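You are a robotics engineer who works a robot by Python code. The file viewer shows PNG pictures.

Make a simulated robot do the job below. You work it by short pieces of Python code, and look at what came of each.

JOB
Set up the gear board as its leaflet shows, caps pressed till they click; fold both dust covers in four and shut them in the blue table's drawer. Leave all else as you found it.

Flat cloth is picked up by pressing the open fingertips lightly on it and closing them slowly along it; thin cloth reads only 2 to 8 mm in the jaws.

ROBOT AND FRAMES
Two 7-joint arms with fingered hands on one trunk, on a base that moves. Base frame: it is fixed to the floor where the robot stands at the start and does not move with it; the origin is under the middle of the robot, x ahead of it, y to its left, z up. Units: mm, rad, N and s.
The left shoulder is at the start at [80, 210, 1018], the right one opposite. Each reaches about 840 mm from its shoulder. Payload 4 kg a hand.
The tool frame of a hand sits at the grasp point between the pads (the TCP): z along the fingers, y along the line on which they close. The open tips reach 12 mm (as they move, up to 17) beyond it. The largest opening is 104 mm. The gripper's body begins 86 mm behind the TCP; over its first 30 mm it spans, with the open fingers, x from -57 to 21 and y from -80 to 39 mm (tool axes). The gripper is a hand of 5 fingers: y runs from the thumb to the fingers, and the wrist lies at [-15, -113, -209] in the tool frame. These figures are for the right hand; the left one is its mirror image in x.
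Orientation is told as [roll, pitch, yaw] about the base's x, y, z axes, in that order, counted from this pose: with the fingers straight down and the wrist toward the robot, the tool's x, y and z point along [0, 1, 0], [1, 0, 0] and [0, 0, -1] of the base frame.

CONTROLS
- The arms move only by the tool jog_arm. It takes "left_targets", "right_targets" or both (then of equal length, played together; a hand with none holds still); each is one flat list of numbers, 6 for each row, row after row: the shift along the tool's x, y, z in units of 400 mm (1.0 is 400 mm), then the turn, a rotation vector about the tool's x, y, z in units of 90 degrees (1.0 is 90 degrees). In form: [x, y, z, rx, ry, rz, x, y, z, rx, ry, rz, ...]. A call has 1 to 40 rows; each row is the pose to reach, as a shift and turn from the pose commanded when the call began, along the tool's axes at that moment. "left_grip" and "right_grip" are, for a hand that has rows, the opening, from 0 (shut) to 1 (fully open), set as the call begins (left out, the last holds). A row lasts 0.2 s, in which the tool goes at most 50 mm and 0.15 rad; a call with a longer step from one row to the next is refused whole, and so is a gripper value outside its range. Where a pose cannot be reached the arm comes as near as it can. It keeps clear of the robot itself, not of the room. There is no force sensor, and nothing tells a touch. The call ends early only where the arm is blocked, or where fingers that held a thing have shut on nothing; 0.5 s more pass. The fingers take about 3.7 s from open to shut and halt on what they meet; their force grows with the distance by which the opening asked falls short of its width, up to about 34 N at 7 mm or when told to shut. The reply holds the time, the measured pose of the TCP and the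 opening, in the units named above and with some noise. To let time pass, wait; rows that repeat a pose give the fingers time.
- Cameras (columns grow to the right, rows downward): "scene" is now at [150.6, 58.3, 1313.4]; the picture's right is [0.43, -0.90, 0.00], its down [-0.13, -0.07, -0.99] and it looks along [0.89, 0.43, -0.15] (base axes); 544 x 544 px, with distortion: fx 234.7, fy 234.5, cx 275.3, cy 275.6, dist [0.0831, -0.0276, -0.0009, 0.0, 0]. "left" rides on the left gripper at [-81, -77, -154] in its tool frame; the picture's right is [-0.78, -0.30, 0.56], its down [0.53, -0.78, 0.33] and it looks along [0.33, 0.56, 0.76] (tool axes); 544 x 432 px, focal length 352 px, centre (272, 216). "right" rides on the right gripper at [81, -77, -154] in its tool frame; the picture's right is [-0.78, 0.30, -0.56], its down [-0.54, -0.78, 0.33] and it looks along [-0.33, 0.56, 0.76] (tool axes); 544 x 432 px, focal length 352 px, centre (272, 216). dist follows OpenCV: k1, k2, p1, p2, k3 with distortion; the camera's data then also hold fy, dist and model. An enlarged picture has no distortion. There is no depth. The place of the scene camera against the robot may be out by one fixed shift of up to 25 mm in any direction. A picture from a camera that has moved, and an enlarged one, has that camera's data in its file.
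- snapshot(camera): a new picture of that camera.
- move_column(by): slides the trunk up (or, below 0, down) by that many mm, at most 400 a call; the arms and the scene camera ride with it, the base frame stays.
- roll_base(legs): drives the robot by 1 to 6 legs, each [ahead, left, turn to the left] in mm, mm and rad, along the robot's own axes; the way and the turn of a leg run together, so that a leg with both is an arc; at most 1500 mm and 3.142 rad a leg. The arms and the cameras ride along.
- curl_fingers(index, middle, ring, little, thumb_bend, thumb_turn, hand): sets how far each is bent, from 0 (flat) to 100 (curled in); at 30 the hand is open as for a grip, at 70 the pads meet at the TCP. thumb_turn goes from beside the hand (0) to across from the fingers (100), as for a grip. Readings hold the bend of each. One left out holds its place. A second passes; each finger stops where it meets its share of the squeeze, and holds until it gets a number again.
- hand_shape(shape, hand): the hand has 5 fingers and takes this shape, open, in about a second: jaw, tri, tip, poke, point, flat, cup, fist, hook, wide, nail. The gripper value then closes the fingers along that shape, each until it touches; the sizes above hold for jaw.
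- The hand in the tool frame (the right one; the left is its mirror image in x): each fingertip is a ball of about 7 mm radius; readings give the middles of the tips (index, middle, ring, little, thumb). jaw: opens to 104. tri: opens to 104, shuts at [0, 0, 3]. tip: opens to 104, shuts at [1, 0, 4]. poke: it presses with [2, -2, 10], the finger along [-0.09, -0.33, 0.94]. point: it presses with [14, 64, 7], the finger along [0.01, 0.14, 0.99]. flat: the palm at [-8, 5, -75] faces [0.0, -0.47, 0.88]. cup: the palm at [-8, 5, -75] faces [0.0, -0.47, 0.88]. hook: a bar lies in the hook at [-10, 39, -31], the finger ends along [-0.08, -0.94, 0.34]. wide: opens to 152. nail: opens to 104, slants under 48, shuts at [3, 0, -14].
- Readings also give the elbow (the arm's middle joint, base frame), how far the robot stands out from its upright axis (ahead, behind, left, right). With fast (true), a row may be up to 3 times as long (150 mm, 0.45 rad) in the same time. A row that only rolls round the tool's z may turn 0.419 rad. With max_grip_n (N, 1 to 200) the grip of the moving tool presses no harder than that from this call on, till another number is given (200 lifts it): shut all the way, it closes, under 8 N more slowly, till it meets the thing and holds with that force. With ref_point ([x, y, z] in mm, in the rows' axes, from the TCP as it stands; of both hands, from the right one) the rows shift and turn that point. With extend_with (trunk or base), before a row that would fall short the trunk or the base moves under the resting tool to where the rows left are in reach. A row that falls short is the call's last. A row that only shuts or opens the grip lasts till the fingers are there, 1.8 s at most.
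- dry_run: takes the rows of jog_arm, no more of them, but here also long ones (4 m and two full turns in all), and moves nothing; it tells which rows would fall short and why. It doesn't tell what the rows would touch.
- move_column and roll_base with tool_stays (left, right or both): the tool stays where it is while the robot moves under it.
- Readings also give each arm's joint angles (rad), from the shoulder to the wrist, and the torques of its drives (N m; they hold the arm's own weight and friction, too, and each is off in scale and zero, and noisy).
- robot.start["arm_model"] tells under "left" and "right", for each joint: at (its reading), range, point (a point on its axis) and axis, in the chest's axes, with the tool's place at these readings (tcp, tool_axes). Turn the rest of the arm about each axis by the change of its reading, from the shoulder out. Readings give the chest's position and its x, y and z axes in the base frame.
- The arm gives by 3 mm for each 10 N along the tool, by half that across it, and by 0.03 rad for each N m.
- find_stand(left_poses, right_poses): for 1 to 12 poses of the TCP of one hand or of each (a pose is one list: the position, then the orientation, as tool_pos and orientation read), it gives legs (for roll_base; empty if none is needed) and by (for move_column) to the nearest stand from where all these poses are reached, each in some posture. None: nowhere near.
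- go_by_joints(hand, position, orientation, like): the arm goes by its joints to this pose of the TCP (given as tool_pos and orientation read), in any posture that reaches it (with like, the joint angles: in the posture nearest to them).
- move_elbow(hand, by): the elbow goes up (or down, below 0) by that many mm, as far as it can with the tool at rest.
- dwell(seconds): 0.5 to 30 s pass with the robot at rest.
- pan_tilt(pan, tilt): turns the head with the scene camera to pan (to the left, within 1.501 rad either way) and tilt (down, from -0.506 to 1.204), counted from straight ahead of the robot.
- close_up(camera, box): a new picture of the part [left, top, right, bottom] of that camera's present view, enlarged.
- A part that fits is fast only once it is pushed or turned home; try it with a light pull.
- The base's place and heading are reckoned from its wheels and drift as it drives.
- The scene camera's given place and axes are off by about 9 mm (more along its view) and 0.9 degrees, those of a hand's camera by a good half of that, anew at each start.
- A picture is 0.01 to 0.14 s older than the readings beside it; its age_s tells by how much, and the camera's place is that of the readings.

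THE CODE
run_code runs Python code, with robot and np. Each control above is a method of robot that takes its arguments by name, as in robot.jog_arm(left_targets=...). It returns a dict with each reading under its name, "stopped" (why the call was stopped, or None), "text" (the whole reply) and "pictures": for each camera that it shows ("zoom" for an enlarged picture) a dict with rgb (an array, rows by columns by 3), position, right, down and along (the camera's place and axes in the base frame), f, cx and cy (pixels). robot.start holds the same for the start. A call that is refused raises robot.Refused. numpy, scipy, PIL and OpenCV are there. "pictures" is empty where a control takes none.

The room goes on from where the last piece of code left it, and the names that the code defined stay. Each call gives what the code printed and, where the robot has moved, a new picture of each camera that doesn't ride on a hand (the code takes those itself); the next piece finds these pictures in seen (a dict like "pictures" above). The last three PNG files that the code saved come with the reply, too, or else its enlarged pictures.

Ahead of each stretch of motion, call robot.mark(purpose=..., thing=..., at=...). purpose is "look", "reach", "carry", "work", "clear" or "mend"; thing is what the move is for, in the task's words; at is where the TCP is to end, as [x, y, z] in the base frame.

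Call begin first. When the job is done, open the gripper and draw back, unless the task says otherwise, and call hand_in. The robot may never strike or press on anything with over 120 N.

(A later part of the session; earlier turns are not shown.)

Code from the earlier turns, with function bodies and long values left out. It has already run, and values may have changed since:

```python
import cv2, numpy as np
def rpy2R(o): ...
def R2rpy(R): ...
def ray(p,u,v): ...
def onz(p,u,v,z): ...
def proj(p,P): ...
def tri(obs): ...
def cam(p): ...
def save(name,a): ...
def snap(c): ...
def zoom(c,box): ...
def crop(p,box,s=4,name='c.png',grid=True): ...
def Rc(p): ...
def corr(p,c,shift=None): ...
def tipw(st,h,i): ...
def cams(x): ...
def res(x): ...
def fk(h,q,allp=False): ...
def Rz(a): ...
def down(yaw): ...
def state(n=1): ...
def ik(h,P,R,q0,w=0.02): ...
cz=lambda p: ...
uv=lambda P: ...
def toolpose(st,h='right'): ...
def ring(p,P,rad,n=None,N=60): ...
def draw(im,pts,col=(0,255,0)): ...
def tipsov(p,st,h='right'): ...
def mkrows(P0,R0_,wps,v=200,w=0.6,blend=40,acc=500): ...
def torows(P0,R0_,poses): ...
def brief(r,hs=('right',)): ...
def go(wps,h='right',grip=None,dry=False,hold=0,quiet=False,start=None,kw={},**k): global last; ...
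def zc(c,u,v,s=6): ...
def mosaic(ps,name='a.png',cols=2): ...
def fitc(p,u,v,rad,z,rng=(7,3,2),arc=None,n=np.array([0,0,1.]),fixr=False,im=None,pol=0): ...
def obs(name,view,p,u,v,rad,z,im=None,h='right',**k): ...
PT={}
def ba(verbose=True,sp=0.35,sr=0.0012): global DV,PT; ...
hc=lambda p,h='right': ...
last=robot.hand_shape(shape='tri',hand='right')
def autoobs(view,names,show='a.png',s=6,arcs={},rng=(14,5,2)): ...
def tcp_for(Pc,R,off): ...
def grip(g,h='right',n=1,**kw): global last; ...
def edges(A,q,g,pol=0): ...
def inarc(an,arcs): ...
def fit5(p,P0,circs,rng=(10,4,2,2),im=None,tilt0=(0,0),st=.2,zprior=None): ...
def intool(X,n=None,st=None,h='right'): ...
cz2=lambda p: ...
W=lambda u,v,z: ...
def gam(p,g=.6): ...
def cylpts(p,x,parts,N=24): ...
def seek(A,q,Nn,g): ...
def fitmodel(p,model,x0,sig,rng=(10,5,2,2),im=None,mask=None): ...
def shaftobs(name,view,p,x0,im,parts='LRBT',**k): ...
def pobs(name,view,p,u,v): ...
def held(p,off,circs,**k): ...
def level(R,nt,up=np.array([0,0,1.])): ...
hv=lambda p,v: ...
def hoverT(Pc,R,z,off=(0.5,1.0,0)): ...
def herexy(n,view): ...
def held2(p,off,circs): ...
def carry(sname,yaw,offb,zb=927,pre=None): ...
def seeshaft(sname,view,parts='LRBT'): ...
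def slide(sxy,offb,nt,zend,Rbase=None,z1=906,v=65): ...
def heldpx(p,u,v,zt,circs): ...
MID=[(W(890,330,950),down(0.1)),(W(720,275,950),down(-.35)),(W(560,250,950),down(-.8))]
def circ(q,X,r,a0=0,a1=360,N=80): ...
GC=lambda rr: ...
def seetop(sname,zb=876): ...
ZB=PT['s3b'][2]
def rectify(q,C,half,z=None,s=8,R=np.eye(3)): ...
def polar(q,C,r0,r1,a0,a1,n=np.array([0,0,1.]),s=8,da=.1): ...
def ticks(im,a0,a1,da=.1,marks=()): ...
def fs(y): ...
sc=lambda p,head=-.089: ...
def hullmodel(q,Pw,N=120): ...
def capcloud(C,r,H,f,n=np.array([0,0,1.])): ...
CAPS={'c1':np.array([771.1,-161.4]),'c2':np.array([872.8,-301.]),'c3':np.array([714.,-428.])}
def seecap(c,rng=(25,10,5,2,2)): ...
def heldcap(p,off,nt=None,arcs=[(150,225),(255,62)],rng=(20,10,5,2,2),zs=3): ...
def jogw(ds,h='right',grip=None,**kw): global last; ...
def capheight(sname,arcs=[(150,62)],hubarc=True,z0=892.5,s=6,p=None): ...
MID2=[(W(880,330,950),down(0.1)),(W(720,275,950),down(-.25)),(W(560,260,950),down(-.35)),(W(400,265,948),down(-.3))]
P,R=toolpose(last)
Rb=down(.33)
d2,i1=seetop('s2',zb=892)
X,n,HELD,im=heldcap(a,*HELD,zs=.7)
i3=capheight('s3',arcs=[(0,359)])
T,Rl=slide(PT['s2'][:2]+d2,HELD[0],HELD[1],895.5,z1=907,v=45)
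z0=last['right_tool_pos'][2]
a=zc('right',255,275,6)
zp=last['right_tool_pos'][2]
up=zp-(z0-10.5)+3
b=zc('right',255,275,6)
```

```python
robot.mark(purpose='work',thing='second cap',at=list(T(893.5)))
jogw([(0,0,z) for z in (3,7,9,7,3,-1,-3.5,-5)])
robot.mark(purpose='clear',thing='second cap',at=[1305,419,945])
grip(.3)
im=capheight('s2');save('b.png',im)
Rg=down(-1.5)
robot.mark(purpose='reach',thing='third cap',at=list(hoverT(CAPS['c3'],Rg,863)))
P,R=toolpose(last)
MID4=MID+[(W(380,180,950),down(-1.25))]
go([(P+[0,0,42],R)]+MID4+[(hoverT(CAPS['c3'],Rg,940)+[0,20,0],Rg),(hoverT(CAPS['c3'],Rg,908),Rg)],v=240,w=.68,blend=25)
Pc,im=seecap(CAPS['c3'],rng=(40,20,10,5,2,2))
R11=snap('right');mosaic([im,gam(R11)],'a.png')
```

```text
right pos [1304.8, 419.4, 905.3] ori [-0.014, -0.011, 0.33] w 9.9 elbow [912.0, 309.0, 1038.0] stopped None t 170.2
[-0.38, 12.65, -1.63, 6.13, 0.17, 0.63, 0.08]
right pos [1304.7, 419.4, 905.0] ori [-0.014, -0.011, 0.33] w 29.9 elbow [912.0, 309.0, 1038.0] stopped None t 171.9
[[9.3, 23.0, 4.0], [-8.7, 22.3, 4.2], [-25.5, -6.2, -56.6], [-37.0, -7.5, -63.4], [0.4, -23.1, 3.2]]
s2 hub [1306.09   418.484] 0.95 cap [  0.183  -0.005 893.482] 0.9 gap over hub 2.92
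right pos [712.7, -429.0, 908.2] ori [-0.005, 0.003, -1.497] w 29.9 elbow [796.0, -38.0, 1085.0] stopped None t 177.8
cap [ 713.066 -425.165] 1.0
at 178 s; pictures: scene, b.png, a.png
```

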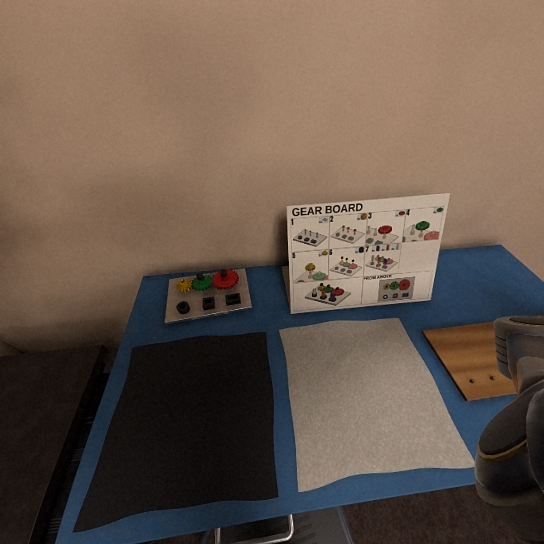

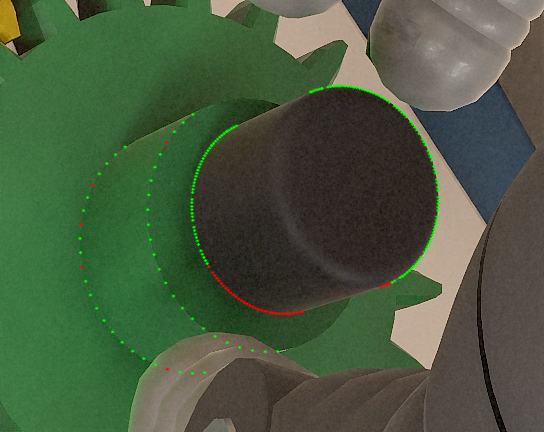

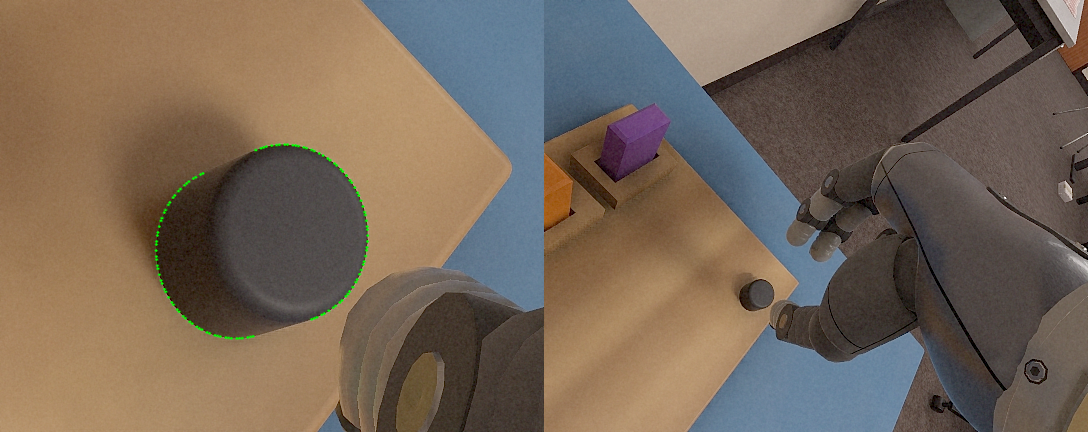

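```python
VO=[zc('right',92,142,4.5)]
go([(hoverT(Pc,Rg,882,(1.1,.8,0)),Rg),(hoverT(Pc,Rg,863,(1.1,.8,0)),Rg)],v=90,acc=300,blend=5)
assert abs(last['right_tool_pos'][2]-863)<1.8
grip(0,max_grip_n=6)
a=zc('right',255,275,6);X,n,HELD,im0=heldcap(a,[0,0,13],zs=.5);save('a.png',im0)
assert abs(HELD[0][0])<3.5
robot.mark(purpose='carry',thing='third cap',at=[1315,469,906])
P,R=toolpose(last);Rb=down(.41);T=np.r_[PT['s1'][:2],932]-Rb@HELD[0]
go([(P+[0,0,85],R)]+MID4[::-1]+[(T+[-55,-35,5],Rb),(T,Rb)],v=240,w=.68,blend=35)
d1,i1=seetop('s1',zb=892)
a=zc('right',255,275,6);X,n,HELD,im=heldcap(a,*HELD,zs=.7);print(last['right_fingertips'])
i3=capheight('s2',arcs=[(0,359)])
mosaic([im0,i1,im,i3],'a.png',2)
```

```text
right pos [713.2, -422.4, 862.9] ori [0.002, -0.002, -1.506] w 29.9 elbow [792.0, -27.0, 1067.0] stopped None t 179.7
right pos [713.0, -422.6, 863.2] ori [0.0, -0.002, -1.506] w 11.4 elbow [792.0, -27.0, 1068.0] stopped None t 181.2
[[9.4, 11.7, 3.6], [-8.7, 13.1, 3.4], [-24.5, -6.1, -58.3], [-35.8, -8.2, -64.4], [-1.2, -14.1, 2.6]]
code66:5: RuntimeWarning: invalid value encountered in sqrt
  nn=lambda x:np.r_[x[3],x[4],np.sqrt(1-x[3]**2-x[4]**2)]
cap bottom [ 712.75  -423.735  851.169] axis [ 0.008 -0.045  0.999] in tool (array([-0.323,  1.092, 12.033]), array([ 0.005,  0.047, -0.999])) 1.0
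right pos [1310.5, 473.0, 947.0] ori [-0.002, 0.003, 0.412] w 9.2 elbow [932.0, 332.0, 1076.0] stopped None t 187.3
s1 [1315.016  469.221  900.605  892.       4.976] 0.89 shift [ 0.114 -0.106]
cap bottom [1311.694  474.266  935.101] axis [-0.046 -0.01   0.999] in tool (array([ 0.706,  1.636, 11.892]), array([ 0.007, -0.049, -0.999])) 0.89
[[8.7, 11.2, 4.2], [-7.9, 13.1, 3.5], [-25.1, -4.4, -65.5], [-37.1, -6.4, -70.3], [-0.6, -14.5, 3.1]]
s2 hub [1306.08  418.43] 0.97 cap [  0.027  -0.004 893.604] 0.92 gap over hub 3.05
at 187 s; pictures: scene, a.png
```

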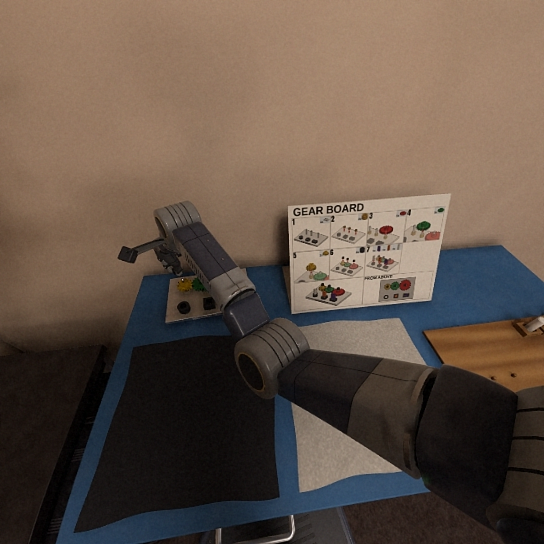

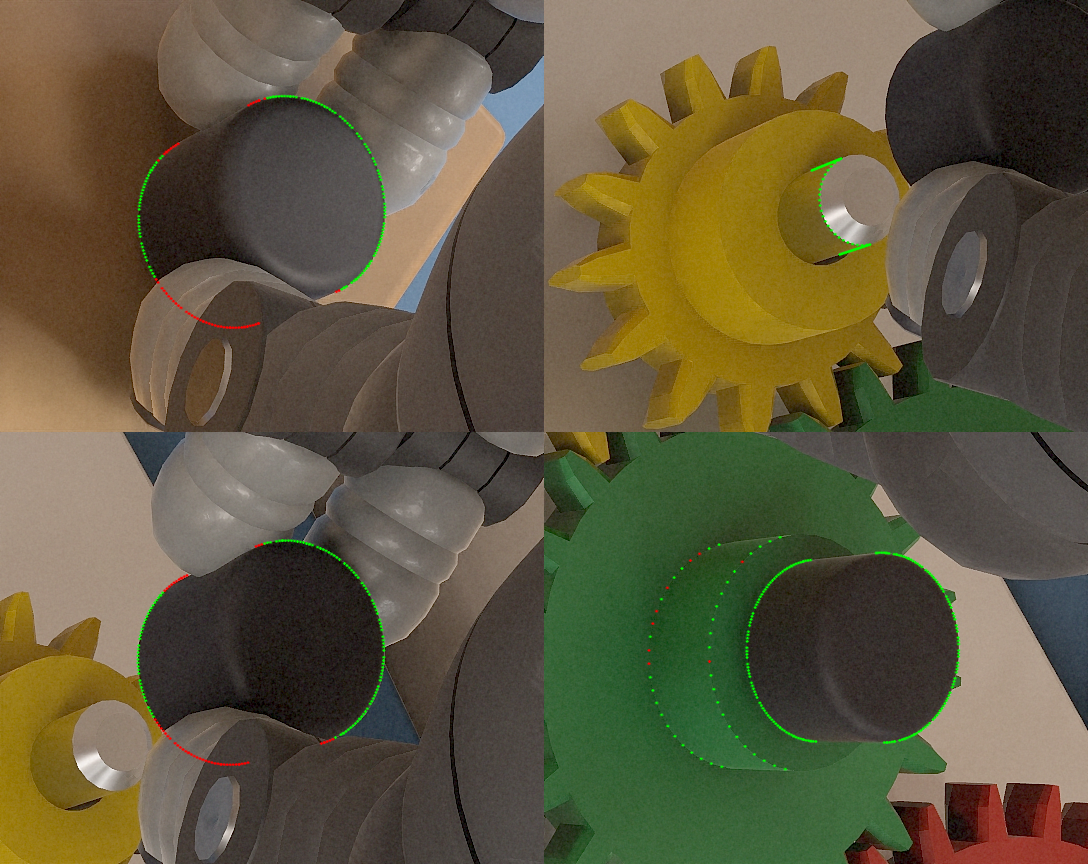

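```python
nt=HELD[1]*[1,.7,1];nt/=np.linalg.norm(nt)
T,Rl=slide(PT['s1'][:2]+d1,HELD[0],nt,893.6,z1=907,v=45)
assert abs(last['right_tool_pos'][2]-T(893.6)[2])<1.8
robot.mark(purpose='clear',thing='third cap',at=[1314,469,940])
grip(.3)
im=capheight('s1');save('a.png',im)
```

```text
right pos [1315.0, 468.0, 905.8] ori [0.007, 0.028, 0.414] w 8.4 elbow [935.0, 325.0, 1074.0] stopped None t 188.9
aim [1314.21   468.002  905.536] [0.007 0.034 0.412] [0.93, 14.38, -1.17, 5.9, -0.14, 0.97, 0.0]
right pos [1315.0, 466.4, 905.7] ori [0.007, 0.028, 0.414] w 31.0 elbow [934.0, 324.0, 1073.0] stopped None t 191.2
[[8.6, 23.0, 3.5], [-8.9, 23.4, 4.5], [-24.7, -7.2, -55.1], [-36.1, -7.8, -62.1], [-1.0, -24.0, 3.1]]
s1 hub [1314.913  468.858] 0.91 cap [  0.693  -0.053 893.417] 1.0 gap over hub 2.86
at 191 s; pictures: scene, a.png
```

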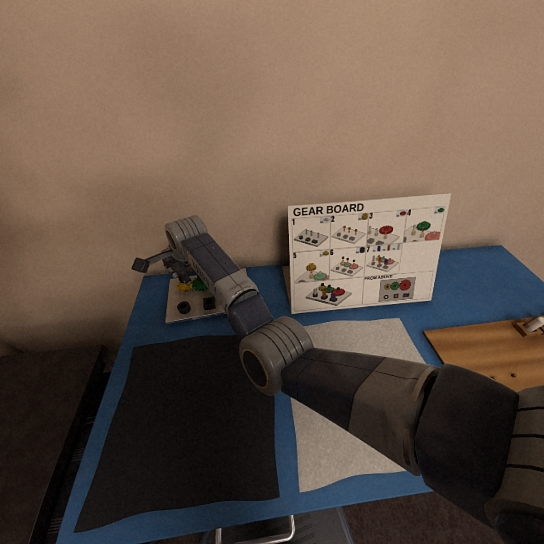

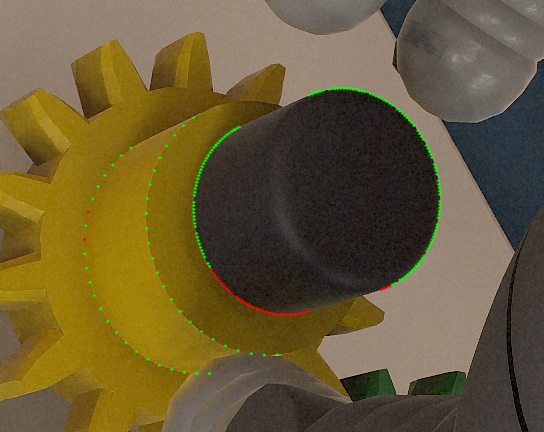

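```python
robot.mark(purpose='reach',thing='left cap',at=[1316,468,920])
Rb=down(.38);pk=np.array([2,-2,10.])
TP=lambda s,z,R=Rb:np.r_[PT[s][:2],z]-R@pk
go([(TP('s1',926),Rb)],v=120)
last=robot.hand_shape(shape='poke',hand='right');print(last['right_fingertips'],last['right_bend']);brief(last)
a=zc('right',255,280,3);save('a.png',tipsov(hc(dict(a,rgb=gam(a))),last))
```

```text
right pos [1316.9, 467.8, 935.3] ori [0.0, 0.002, 0.38] w 31.0 elbow [934.0, 328.0, 1075.0] stopped None t 192.1
[[1.8, 4.8, 3.8], [-9.3, -3.5, -42.5], [-24.7, -7.4, -49.7], [-37.7, -7.3, -57.6], [11.8, 2.0, -39.4]] [70.0, 90.0, 92.0, 93.0, 100.0, 94.0]
right pos [1317.1, 467.6, 935.7] ori [0.0, 0.002, 0.38] w 0.0 elbow [934.0, 328.0, 1076.0] stopped None t 193.7
at 194 s; pictures: scene, a.png
```

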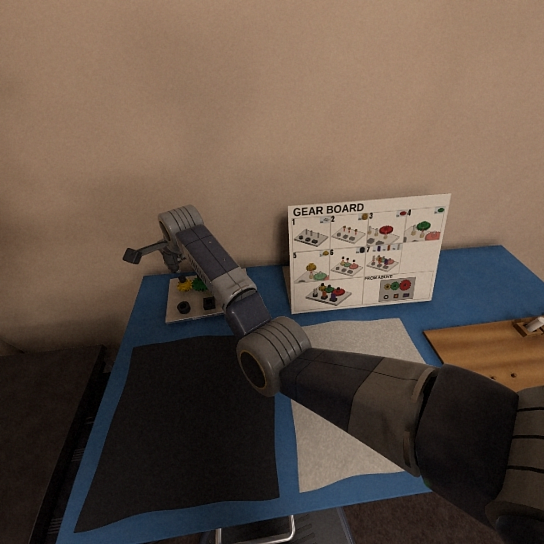

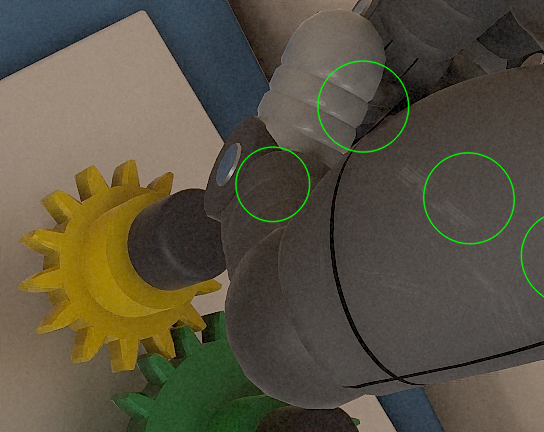

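```python
pk=np.array([1.8,2.8,10.6])
robot.mark(purpose='work',thing='left cap',at=list(TP('s1',907)))
t0=last['right_joint torques']
go([(TP('s1',914),Rb),(TP('s1',896),Rb)],v=35,acc=150,blend=3,kw=dict(max_grip_n=200))
print(TP('s1',896),t0,last['right_joint torques'],last['right_fingertips'][0])
a=zc('right',245,280,4);save('a.png',gam(a))
```

```text
right pos [1315.0, 468.8, 916.8] ori [0.002, -0.012, 0.38] w 0.0 elbow [929.0, 325.0, 1067.0] stopped None t 195.1
[1312.969  466.617  906.6  ] [-0.48, 14.62, -1.6, 6.42, 0.0, 0.77, 0.06] [0.52, 6.09, -0.87, 1.19, -0.44, -0.93, -0.1] [3.5, -3.0, 1.6]
at 195 s; pictures: scene, a.png
```

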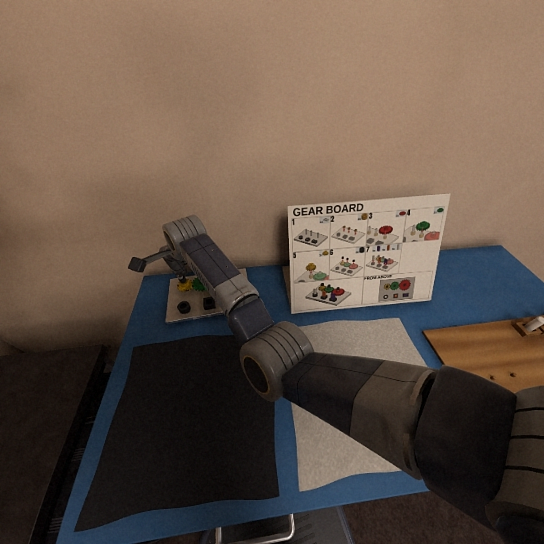

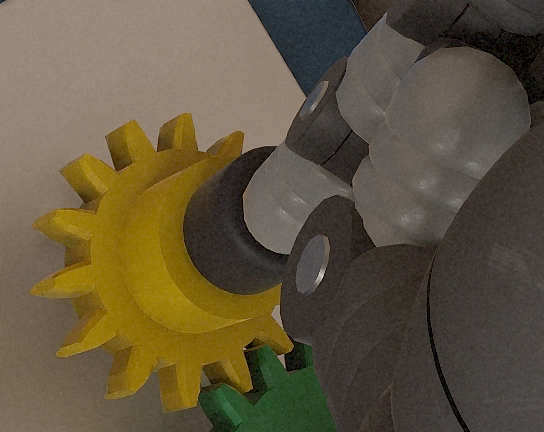

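```python
def force(st,t0,h='right'):
    q=np.array(st[h+'_joint angles']);P,R,pts,ax=fk(h,q,True);J=np.cross(ax,P-pts)/1000
    d=np.array(st[h+'_joint torques'])-np.array(t0);F=np.linalg.lstsq(J/np.array([1,1,1,1,.3,.3,.3])[:,None],-d/np.array([1,1,1,1,.3,.3,.3]),rcond=None)[0]
    return np.array(st['chest axes']).T@F,(J@F+d).round(1)
print(force(last,t0))
def capgap(sname,arcs=[(0,359)],z0=892.5):
    S=PT[sname];base=snap('right');p=zc('right',*proj(hc(base),[S[0],S[1],893])[0],6)
    q=hc(p);im=gam(p)
    xh,ok=fitmodel(q,lambda x:cylpts(q,[x[0],x[1],ZB+36,ZB+22,12.5],'TB'),S[:2],[20,20],im=im,rng=(14,8,4,2,2))
    N=180;m=inarc(np.linspace(0,360,N,endpoint=False),arcs)
    x,ok2=fitmodel(q,lambda x:hullmodel(q,capcloud([xh[0],xh[1],x[0]],9.5,15,2),N),[z0],[20],im=im,rng=(16,8,4,2,2),mask=lambda q:m)
    print(sname,'hub',xh,ok,ok2,'gap over hub',round(x[0]-ZB-36,2));return im
im=capgap('s1',[(110,230)]);save('a.png',im)
```

```text
(array([ 0.841,  1.405, 12.516]), array([ 0.4,  0.1,  0.1, -0.2,  0.1, -0. ,  0. ]))
s1 hub [1315.208  469.412] 0.89 0.61 gap over hub 1.96
at 195 s; pictures: a.png
```

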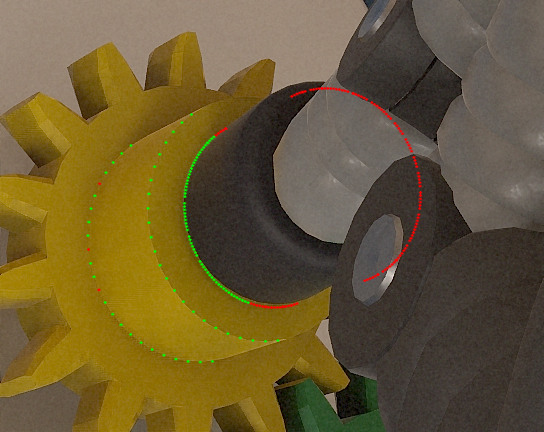

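```python
jogw([(0,0,-3),(0,0,-6.5)]);print(force(last,t0),last['right_fingertips'][0])
im=capgap('s1',[(110,230)]);save('a.png',im)
```

```text
right pos [1316.3, 469.0, 916.1] ori [0.007, -0.021, 0.379] w 0.0 elbow [929.0, 325.0, 1067.0] stopped None t 196.0
[0.39, 2.15, -0.74, -2.61, -0.67, -1.5, -0.15]
(array([-0.907,  0.561, 20.375]), array([ 0.3,  0.7, -0. , -1. ,  0. , -0. ,  0. ])) [2.7, -4.1, 0.7]
s1 hub [1314.847  469.313] 0.94 0.62 gap over hub 1.92
at 196 s; pictures: scene, a.png
```

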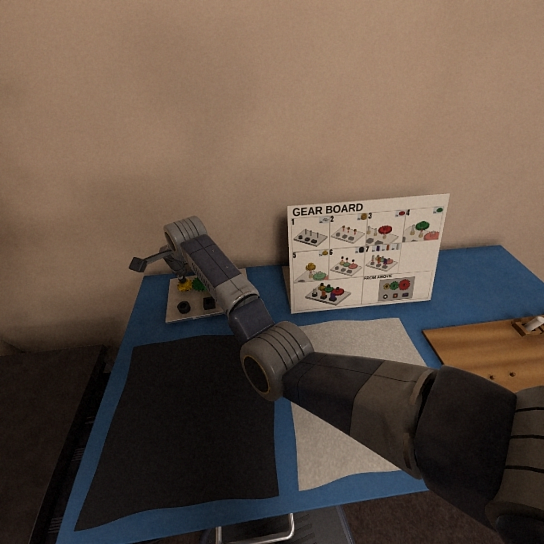

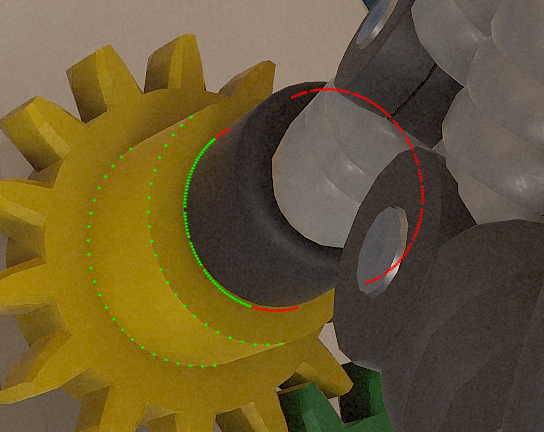

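```python
cmd=(TP('s1',896)-[0,0,6.5],Rb);pk=np.array([2,-1,10.])
ims=[]
for s,nm,yaw in (('s2','middle cap',.33),('s3','right cap',.25)):
    R2_=down(yaw);robot.mark(purpose='work',thing=nm,at=list(TP(s,907,R2_)))
    up=np.r_[cmd[0][:2],936]
    rows=mkrows(cmd[0],cmd[1],[(up,cmd[1]),(TP(s,926,R2_),R2_),(TP(s,913,R2_),R2_)],v=110,blend=10,acc=400)
    rows+=[(TP(s,z,R2_),R2_) for z in (908,903,898,894,891)]
    last=robot.jog_arm(right_targets=torows(*cmd,rows));brief(last);cmd=rows[-1]
    print(force(last,t0),last['right_fingertips'][0])
    ims.append(capgap(s,[(110,230)]))
mosaic(ims,'a.png')
```

```text
right pos [1312.2, 420.0, 916.3] ori [0.007, -0.024, 0.33] w 0.0 elbow [918.0, 312.0, 1046.0] stopped None t 198.5
(array([ 3.168,  2.635, 20.728]), array([ 0.4,  0.6, -0.5, -0.8,  0. , -0. , -0. ])) [2.3, -2.6, 2.5]
s2 hub [1306.328  418.739] 0.95 0.44 gap over hub 2.58
right pos [1300.2, 349.4, 916.6] ori [0.005, -0.026, 0.246] w 0.0 elbow [904.0, 294.0, 1025.0] stopped None t 201.3
(array([ 1.889, -1.234, 23.874]), array([ 0.7, -0.4, -0.4,  0.3,  0.2,  0. , -0.1])) [3.1, -4.9, 0.4]
s3 hub [1294.805  350.018] 0.97 0.41 gap over hub 2.61
at 201 s; pictures: scene, a.png
```

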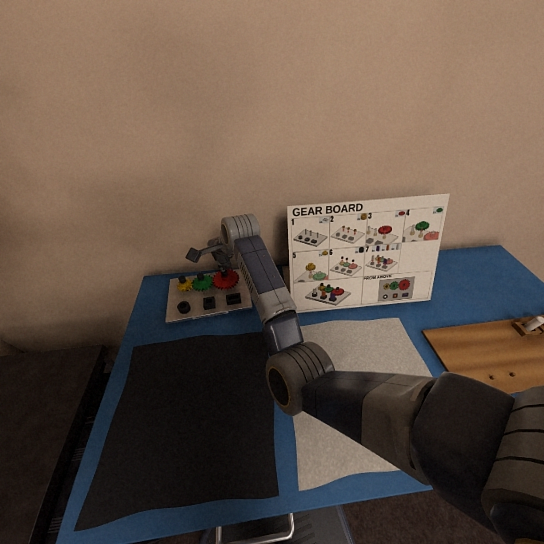

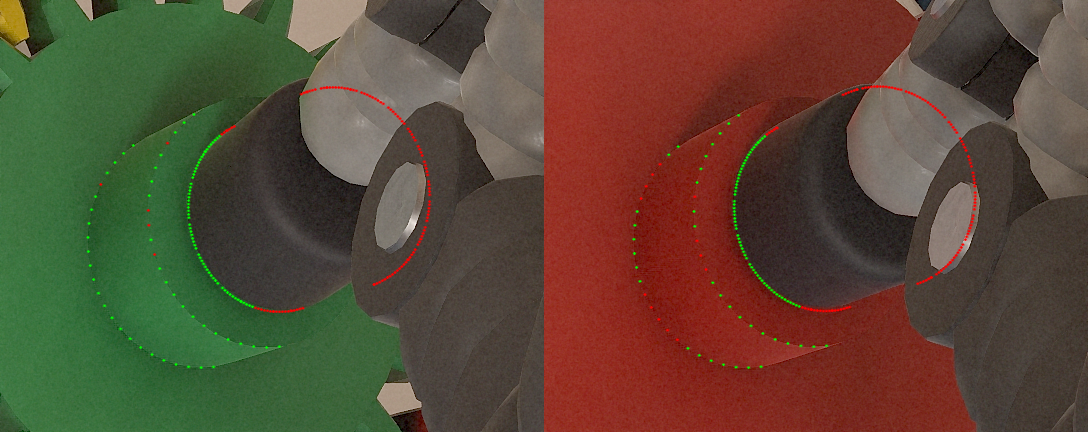

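```python
robot.mark(purpose='reach',thing='middle cap, for a light pull',at=[1306,418,945])
Rb=down(.33)
go([(np.r_[cmd[0][:2],940],cmd[1]),(hoverT(PT['s2'],Rb,948),Rb)],start=cmd,v=120,blend=10)
last=robot.hand_shape(shape='tri',hand='right');print(last['right_fingertips'])
mosaic([capheight(s,arcs=[(0,359)]) for s in ('s1','s2','s3')],'a.png',3)
```

```text
right pos [1305.2, 417.9, 948.1] ori [0.004, 0.005, 0.326] w 0.0 elbow [923.0, 317.0, 1055.0] stopped None t 203.0
[[8.2, 57.6, 2.7], [-9.1, 55.7, 3.7], [-25.3, -7.4, -54.9], [-36.8, -9.0, -62.6], [1.1, -56.9, 1.9]]
s1 hub [1314.825  469.05 ] 0.96 cap [  0.357   0.696 891.821] 1.0 gap over hub 1.26
s2 hub [1305.999  418.577] 1.0 cap [  1.266   0.13  890.818] 0.94 gap over hub 0.26
s3 hub [1294.224  350.577] 0.95 cap [  0.441  -0.    892.881] 0.99 gap over hub 2.32
at 204 s; pictures: scene, a.png
```

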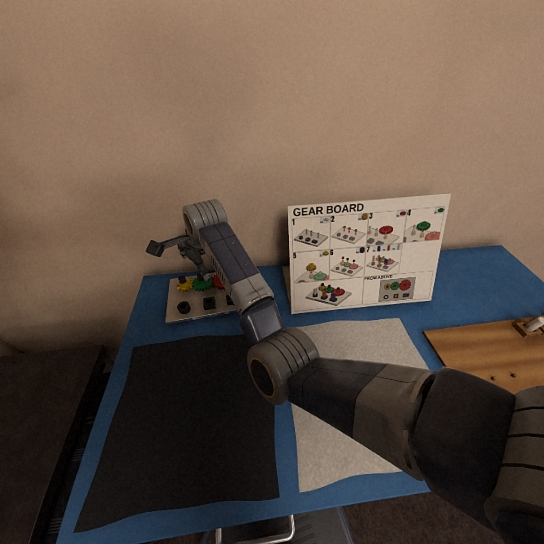

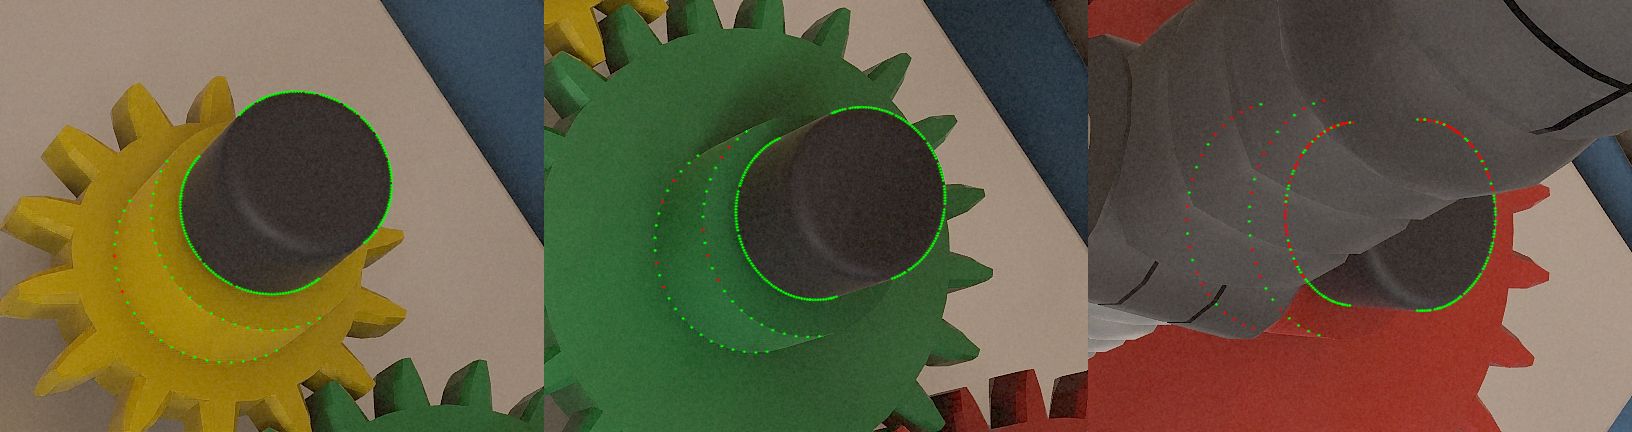

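```python
def pulltest(s,nm,yaw,via=None,off=(0,0)):
    R_=down(yaw);c=PT[s][:2]+off
    robot.mark(purpose='reach',thing=nm+', for a light pull',at=list(hoverT(c,R_,905.5)))
    go((via or [])+[(hoverT(c,R_,930,(.8,.8,0)),R_),(hoverT(c,R_,905.5,(.8,.8,0)),R_)],v=90,blend=8,acc=300,grip=.29)
    grip(0,max_grip_n=6);a=zc('right',255,275,6);z0=last['right_tool_pos'][2];t=last['right_joint torques']
    robot.mark(purpose='work',thing=nm,at=list(hoverT(c,R_,908)))
    jogw([(0,0,2),(0,0,4)]);b=zc('right',255,275,6)
    print(nm,'hand rose',round(last['right_tool_pos'][2]-z0,1),'of 4',force(last,t)[0])
    robot.mark(purpose='clear',thing=nm,at=list(hoverT(c,R_,935)))
    grip(.29);return [gam(a),gam(b)]
P,R=toolpose(last)
last=robot.jog_arm(right_targets=[0,0,8/400,0,0,0],right_grip=.29);brief(last)
ims=pulltest('s2','middle cap',.33,off=(.6,0));mosaic(ims,'a.png')
```

```text
right pos [1305.4, 418.5, 939.4] ori [0.005, 0.005, 0.326] w 81.0 elbow [921.0, 316.0, 1052.0] stopped None t 204.7
right pos [1306.1, 416.9, 905.5] ori [-0.002, 0.0, 0.335] w 29.7 elbow [914.0, 311.0, 1042.0] stopped None t 206.0
right pos [1306.6, 417.1, 905.7] ori [-0.002, 0.0, 0.335] w 13.2 elbow [914.0, 311.0, 1042.0] stopped None t 207.7
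[[8.7, 11.1, 3.6], [-8.2, 11.3, 3.7], [-24.4, -7.6, -60.0], [-36.8, -7.6, -65.7], [-0.3, -15.4, 3.2]]
right pos [1306.3, 417.6, 909.3] ori [-0.002, 0.0, 0.335] w 11.4 elbow [915.0, 311.0, 1043.0] stopped None t 208.4
[-0.26, 14.32, -1.86, 6.48, 0.06, 0.69, 0.1]
middle cap hand rose 3.6 of 4 [ 0.738  0.22  -1.329]
right pos [1306.8, 416.8, 909.6] ori [-0.002, 0.0, 0.335] w 31.0 elbow [915.0, 311.0, 1043.0] stopped None t 209.8
[[9.6, 21.5, 4.9], [-7.8, 21.1, 4.4], [-24.6, -7.3, -56.3], [-37.2, -7.4, -64.0], [0.3, -24.0, 2.9]]
at 210 s; pictures: scene, a.png
```

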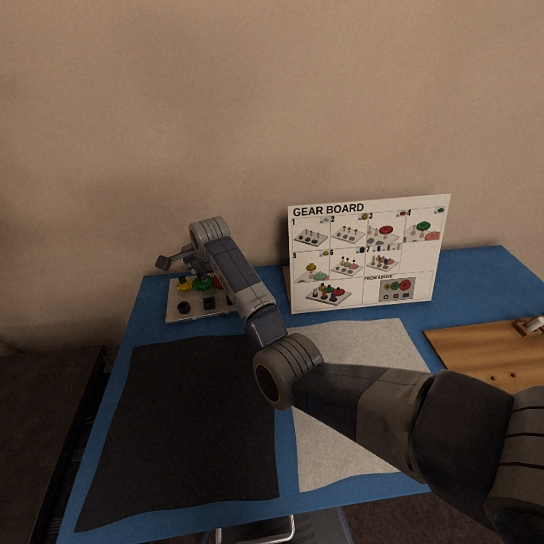

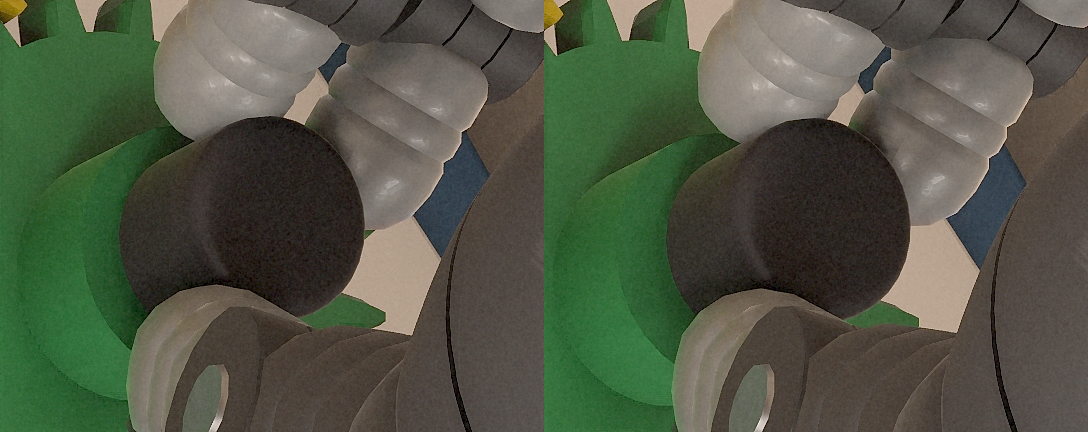

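```python
def capfull(sname,p=None,arcs=[(0,359)],z0=893,view=None):
    S=PT[sname]
    if p is None: base=snap('right');p=zc('right',*proj(hc(base),[S[0],S[1],894])[0],6)
    q=hc(p);im=gam(p)
    xh,ok=fitmodel(q,lambda x:cylpts(q,[x[0],x[1],ZB+36,ZB+22,12.5],'TB'),S[:2],[20,20],im=im,rng=(14,8,4,2,2))
    d=xh-q['position'][:2];d/=np.linalg.norm(d);e=np.array([-d[1],d[0]])
    N=180;m=inarc(np.linspace(0,360,N,endpoint=False),arcs)
    def mod(x):
        t=x[2]*e+x[3]*d;return hullmodel(q,capcloud(np.r_[xh+x[1]*e,x[0]],9.5,15,2,np.r_[t,1]/np.sqrt(1+t@t)),N)
    x,ok2=fitmodel(q,mod,[z0,0,0,0],[20,5,.2,.2],im=im,rng=(16,8,4,2,2),mask=lambda q:m)
    print(sname,'az',round(np.degrees(np.arctan2(d[1],d[0]))),'hub-shaft',xh-S[:2],'gap',round(x[0]-ZB-36,2),'across',round(x[1],2),'tilt across/along',x[2:].round(3),ok,ok2);return im
ims=[capfull('s2'),capfull('s1')]
b=snap('right');ims.append(gam(b));mosaic(ims,'a.png',3)
```

```text
s2 az -24 hub-shaft [-0.208 -0.081] gap 3.56 across 0.04 tilt across/along [ 0.001 -0.03 ] 0.95 0.87
s1 az 2 hub-shaft [-0.057 -0.232] gap 2.4 across 0.68 tilt across/along [ 0.001 -0.041] 0.98 0.99
at 210 s; pictures: a.png
```

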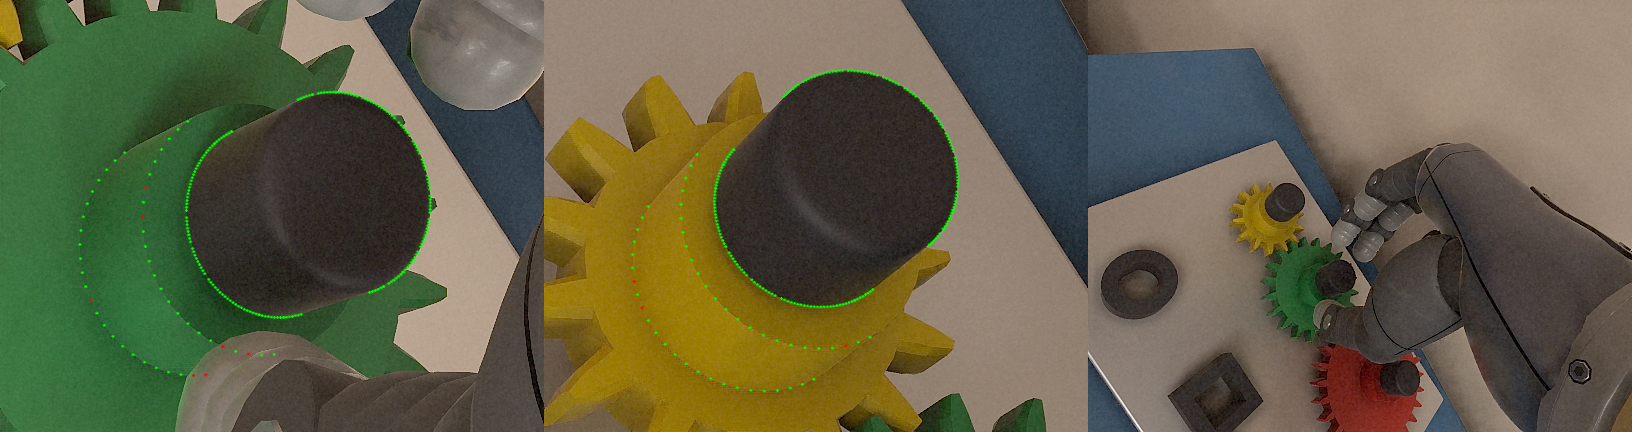

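```python
R_=down(.335);c=PT['s2'][:2]
robot.mark(purpose='mend',thing='middle cap',at=list(hoverT(c,R_,906.5)))
go([(hoverT(c,R_,906.7,(.7,.6,0)),R_)],v=40)
grip(0,max_grip_n=5)
jogw([(0,0,z) for z in (3,8,12,14)])
a=zc('right',255,275,6);X,n,HELD,im=heldcap(a,[0,.5,13],zs=.5)
T,Rl=slide(PT['s2'][:2]+[.15,-.05],HELD[0],np.array([0,0,-1.]),893.6,z1=904.5,v=45)
grip(.29)
mosaic([im,capfull('s2')],'a.png')
```

```text
right pos [1305.7, 417.9, 906.6] ori [-0.002, 0.0, 0.335] w 31.0 elbow [914.0, 311.0, 1042.0] stopped None t 210.4
right pos [1305.6, 418.0, 906.7] ori [-0.002, 0.0, 0.335] w 13.2 elbow [914.0, 311.0, 1042.0] stopped None t 212.1
[[8.6, 12.8, 3.6], [-9.3, 13.7, 4.1], [-24.7, -7.2, -58.8], [-36.3, -7.5, -64.7], [0.5, -14.0, 3.3]]
right pos [1305.9, 417.8, 920.9] ori [-0.002, -0.002, 0.335] w 11.7 elbow [917.0, 312.0, 1046.0] stopped None t 213.4
[-0.62, 14.52, -1.99, 6.02, 0.02, 0.72, 0.12]
cap bottom [1307.507  418.974  907.653] axis [ 0.017 -0.011  1.   ] in tool (array([ 0.607,  1.877, 13.249]), array([-0.018,  0.014, -1.   ])) 0.98
right pos [1304.7, 417.6, 906.4] ori [-0.002, 0.0, 0.335] w 11.4 elbow [913.0, 310.0, 1041.0] stopped None t 214.5
aim [1304.845  417.445  906.849] [0.    0.    0.335] [-0.36, 13.94, -1.75, 5.98, 0.07, 0.73, 0.11]
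right pos [1304.6, 417.8, 906.6] ori [-0.002, 0.0, 0.335] w 30.8 elbow [913.0, 311.0, 1041.0] stopped None t 216.0
[[8.9, 21.9, 4.1], [-8.3, 23.6, 4.2], [-25.2, -6.9, -55.7], [-36.9, -8.4, -62.9], [0.0, -22.1, 2.9]]
s2 az -24 hub-shaft [-0.18  -0.034] gap 3.19 across 0.41 tilt across/along [ 0.001 -0.015] 0.86 0.84
at 216 s; pictures: scene, a.png
```

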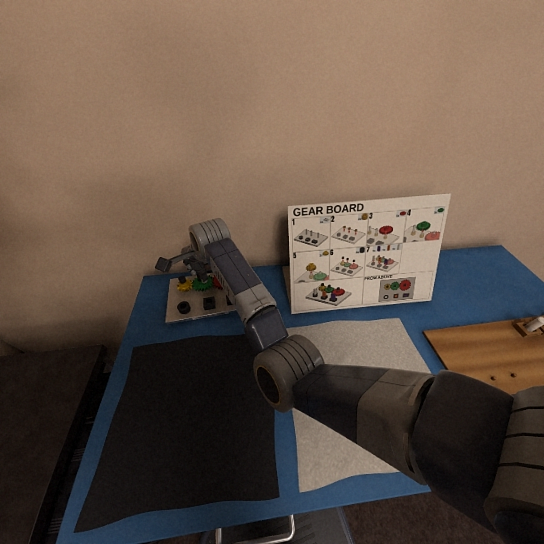

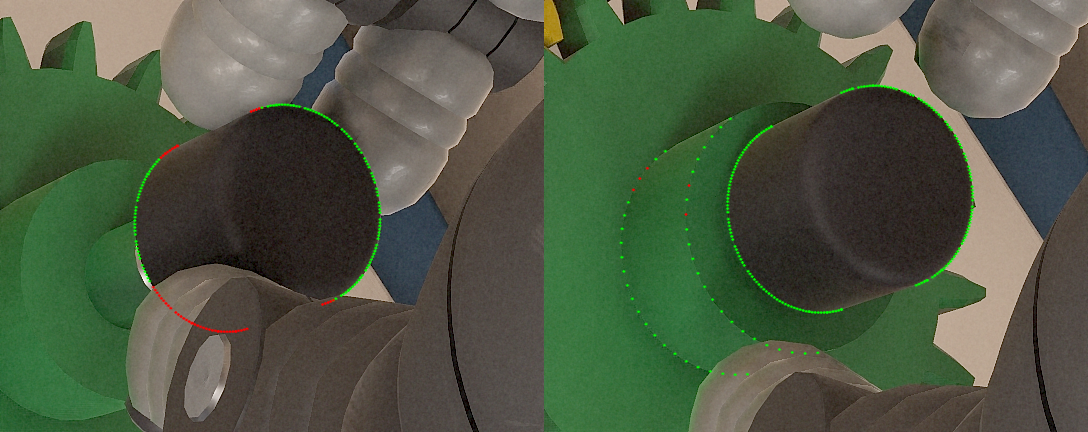

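```python
def quickgap(sname):
    S=PT[sname];base=snap('right');p=zc('right',*proj(hc(base),[S[0],S[1],893])[0],6)
    q=hc(p);im=gam(p)
    xh,ok=fitmodel(q,lambda x:cylpts(q,[x[0],x[1],ZB+36,ZB+22,12.5],'TB'),S[:2],[20,20],im=im,rng=(14,8,4,2,2),mask=lambda u:(u[:,1]<300)*1.)
    N=180;m=inarc(np.linspace(0,360,N,endpoint=False),[(165,215),(300,20)])
    x,ok2=fitmodel(q,lambda x:hullmodel(q,capcloud([xh[0],xh[1],x[0]],9.5,15,2),N),[893.5],[20],im=im,rng=(24,12,6,3,2),mask=lambda q:m)
    return round(x[0]-ZB-36,2),im
def takecap(s,nm,yaw,off=(0,0),lift=True):
    R_=down(yaw);c=PT[s][:2]+off;P,R=toolpose(last)
    robot.mark(purpose='reach',thing=nm+', for a light pull',at=list(hoverT(c,R_,905.5)))
    go(([(np.r_[P[:2],933],R)] if lift else [])+[(hoverT(c,R_,933,(.6,.5,0)),R_),(hoverT(c,R_,905.5,(.6,.5,0)),R_)],v=100,blend=8,acc=300)
    g0,_=quickgap(s);grip(0,max_grip_n=6);g,im=quickgap(s);print('gap open',g0,'gripped',g);return g,im
def steppull(s,nm,steps):
    z0=last['right_tool_pos'][2];t=last['right_joint torques'];g0,im=quickgap(s);ims=[im];tot=0
    robot.mark(purpose='work',thing=nm,at=list(np.array(last['right_tool_pos'])+[0,0,2]))
    for d in steps:
        jogw([(0,0,d)]);tot+=d;g,im=quickgap(s);ims.append(im)
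        print('  asked',tot,'rose',round(last['right_tool_pos'][2]-z0,1),'gap',g,'F',force(last,t)[0].round(1))
        if g-g0>1: print('  FREED');break
    return ims
takecap('s1','left cap',.41,(.3,.4))
mosaic(steppull('s1','left cap',[1.5,1.5,1.5]),'a.png')
```

```text
right pos [1314.9, 469.0, 905.9] ori [0.002, 0.002, 0.407] w 30.8 elbow [930.0, 324.0, 1067.0] stopped None t 217.7
right pos [1314.9, 469.3, 906.7] ori [0.002, 0.0, 0.407] w 11.0 elbow [929.0, 324.0, 1067.0] stopped None t 219.4
[[7.9, 11.1, 3.4], [-7.6, 11.4, 4.8], [-24.9, -7.3, -60.4], [-36.2, -8.6, -65.1], [-0.5, -16.0, 3.4]]
gap open 1.23 gripped 1.49
right pos [1314.8, 469.0, 907.2] ori [0.002, 0.002, 0.407] w 11.7 elbow [929.0, 324.0, 1067.0] stopped None t 220.0
[0.08, 14.46, -1.41, 6.8, -0.01, 0.53, 0.04]
  asked 1.5 rose 0.5 gap 1.93 F [ 0.9  0.5 -1. ]
right pos [1315.2, 468.8, 908.9] ori [0.002, 0.002, 0.407] w 12.1 elbow [930.1, 324.0, 1068.0] stopped None t 220.8
[0.63, 15.17, -1.37, 6.8, -0.08, 0.71, 0.02]
  asked 3.0 rose 2.2 gap 4.13 F [ 0.2  0.8 -1.5]
  FREED
at 221 s; pictures: scene, a.png
```

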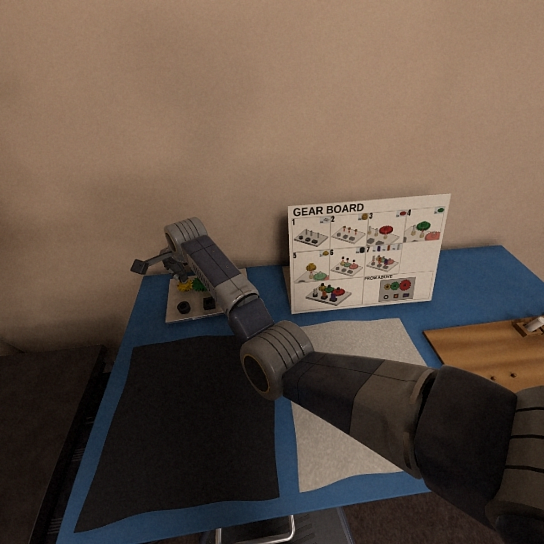

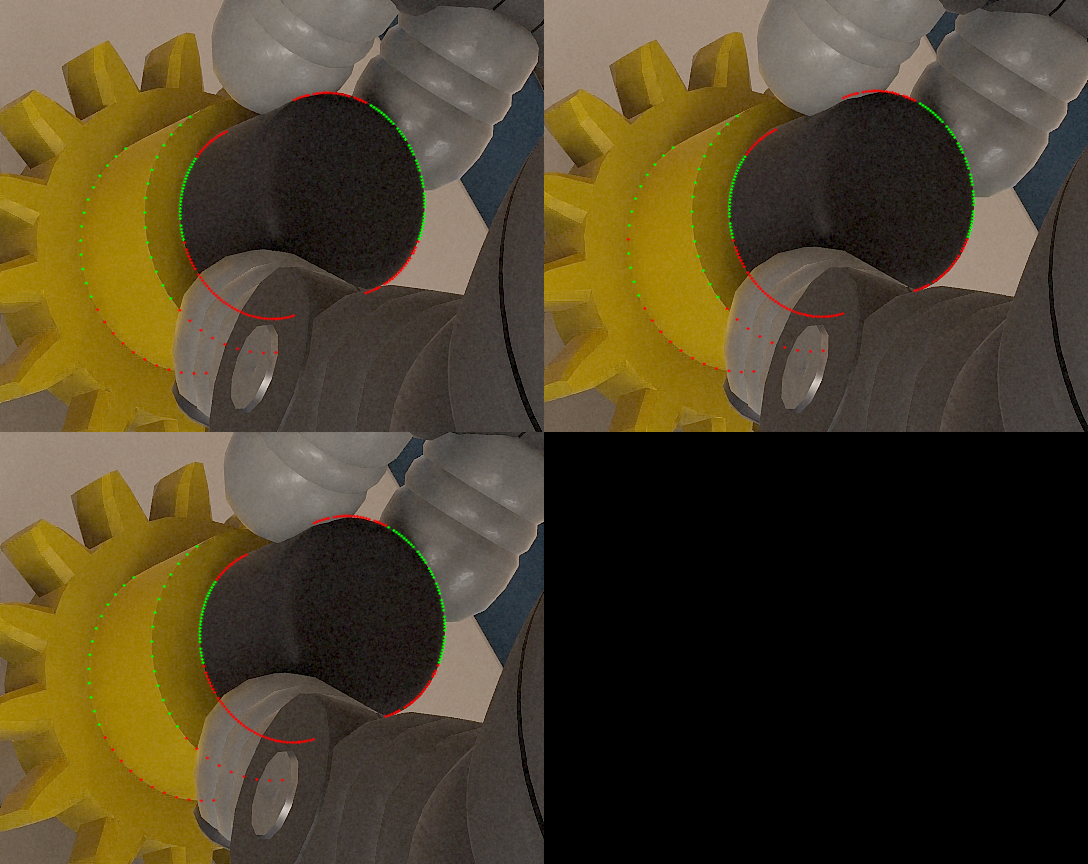

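```python
robot.mark(purpose='mend',thing='left cap',at=[1314,468,906.5])
jogw([(0,0,z) for z in (4,9,12)])
a=zc('right',255,275,6);X,n,HELD,im=heldcap(a,[0,.5,13.5],zs=.5)
T,Rl=slide(PT['s1'][:2]+[.1,-.1],HELD[0],np.array([0,0,-1.]),893.6,z1=904.5,v=45)
grip(.29);print(quickgap('s1')[0]);im1=capfull('s1')
takecap('s3','right cap',.25,(.3,.1))
mosaic([im1]+steppull('s3','right cap',[1.5,1.5,1.5]),'a.png',3)
```

```text
right pos [1315.0, 469.0, 921.0] ori [0.002, 0.002, 0.407] w 12.1 elbow [931.0, 326.0, 1070.0] stopped None t 221.9
[-0.27, 15.45, -1.47, 6.19, 0.05, 0.9, 0.1]
cap bottom [1315.029  469.1    907.396] axis [-0.066  0.001  0.998] in tool (array([ 0.054,  0.093, 13.604]), array([ 0.029, -0.063, -0.998])) 0.89
right pos [1315.0, 469.6, 907.5] ori [0.002, 0.002, 0.407] w 11.0 elbow [930.0, 324.0, 1067.0] stopped None t 222.8
aim [1314.937  469.141  907.204] [0.    0.    0.407] [-0.14, 14.68, -1.6, 6.09, -0.05, 0.72, 0.09]
right pos [1315.3, 468.8, 907.5] ori [0.002, 0.002, 0.407] w 28.8 elbow [930.0, 324.0, 1068.0] stopped None t 224.3
[[9.4, 21.4, 3.8], [-9.4, 21.5, 4.0], [-25.0, -6.2, -56.6], [-36.9, -7.4, -64.9], [-1.6, -23.1, 3.7]]
2.64
s1 az -21 hub-shaft [-0.033 -0.102] gap 2.74 across 0.31 tilt across/along [0.    0.002] 0.95 1.0
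right pos [1294.7, 350.0, 904.7] ori [0.002, -0.01, 0.251] w 28.8 elbow [899.0, 290.0, 1018.0] stopped None t 226.9
right pos [1294.4, 350.1, 904.7] ori [0.002, -0.007, 0.251] w 8.1 elbow [899.0, 291.0, 1019.0] stopped None t 228.6
[[9.6, 9.7, 3.9], [-8.0, 11.6, 3.5], [-25.1, -7.4, -61.0], [-36.3, -7.2, -66.3], [-0.3, -14.8, 4.9]]
gap open 2.21 gripped 2.32
right pos [1294.3, 350.1, 904.9] ori [0.002, -0.009, 0.251] w 8.8 elbow [899.0, 291.0, 1018.0] stopped None t 229.3
[-0.8, 13.62, -2.04, 7.43, 0.44, 1.05, 0.11]
  asked 1.5 rose 0.2 gap 2.34 F [ 0.9 -0.5 -1.4]
right pos [1294.0, 350.2, 905.8] ori [0.002, -0.007, 0.253] w 7.3 elbow [899.0, 291.0, 1019.0] stopped None t 229.9
[0.0, 16.03, -2.22, 7.88, 0.35, 1.58, 0.13]
  asked 3.0 rose 1.1 gap 2.35 F [-0.6  0.1 -3.9]
right pos [1294.0, 350.1, 906.7] ori [0.002, -0.007, 0.253] w 6.6 elbow [899.0, 291.0, 1018.0] stopped None t 230.5
[0.25, 15.85, -2.14, 9.19, 0.24, 1.53, 0.08]
  asked 4.5 rose 2.0 gap 2.37 F [ 0.7  1.1 -5.5]
at 230 s; pictures: scene, a.png
```

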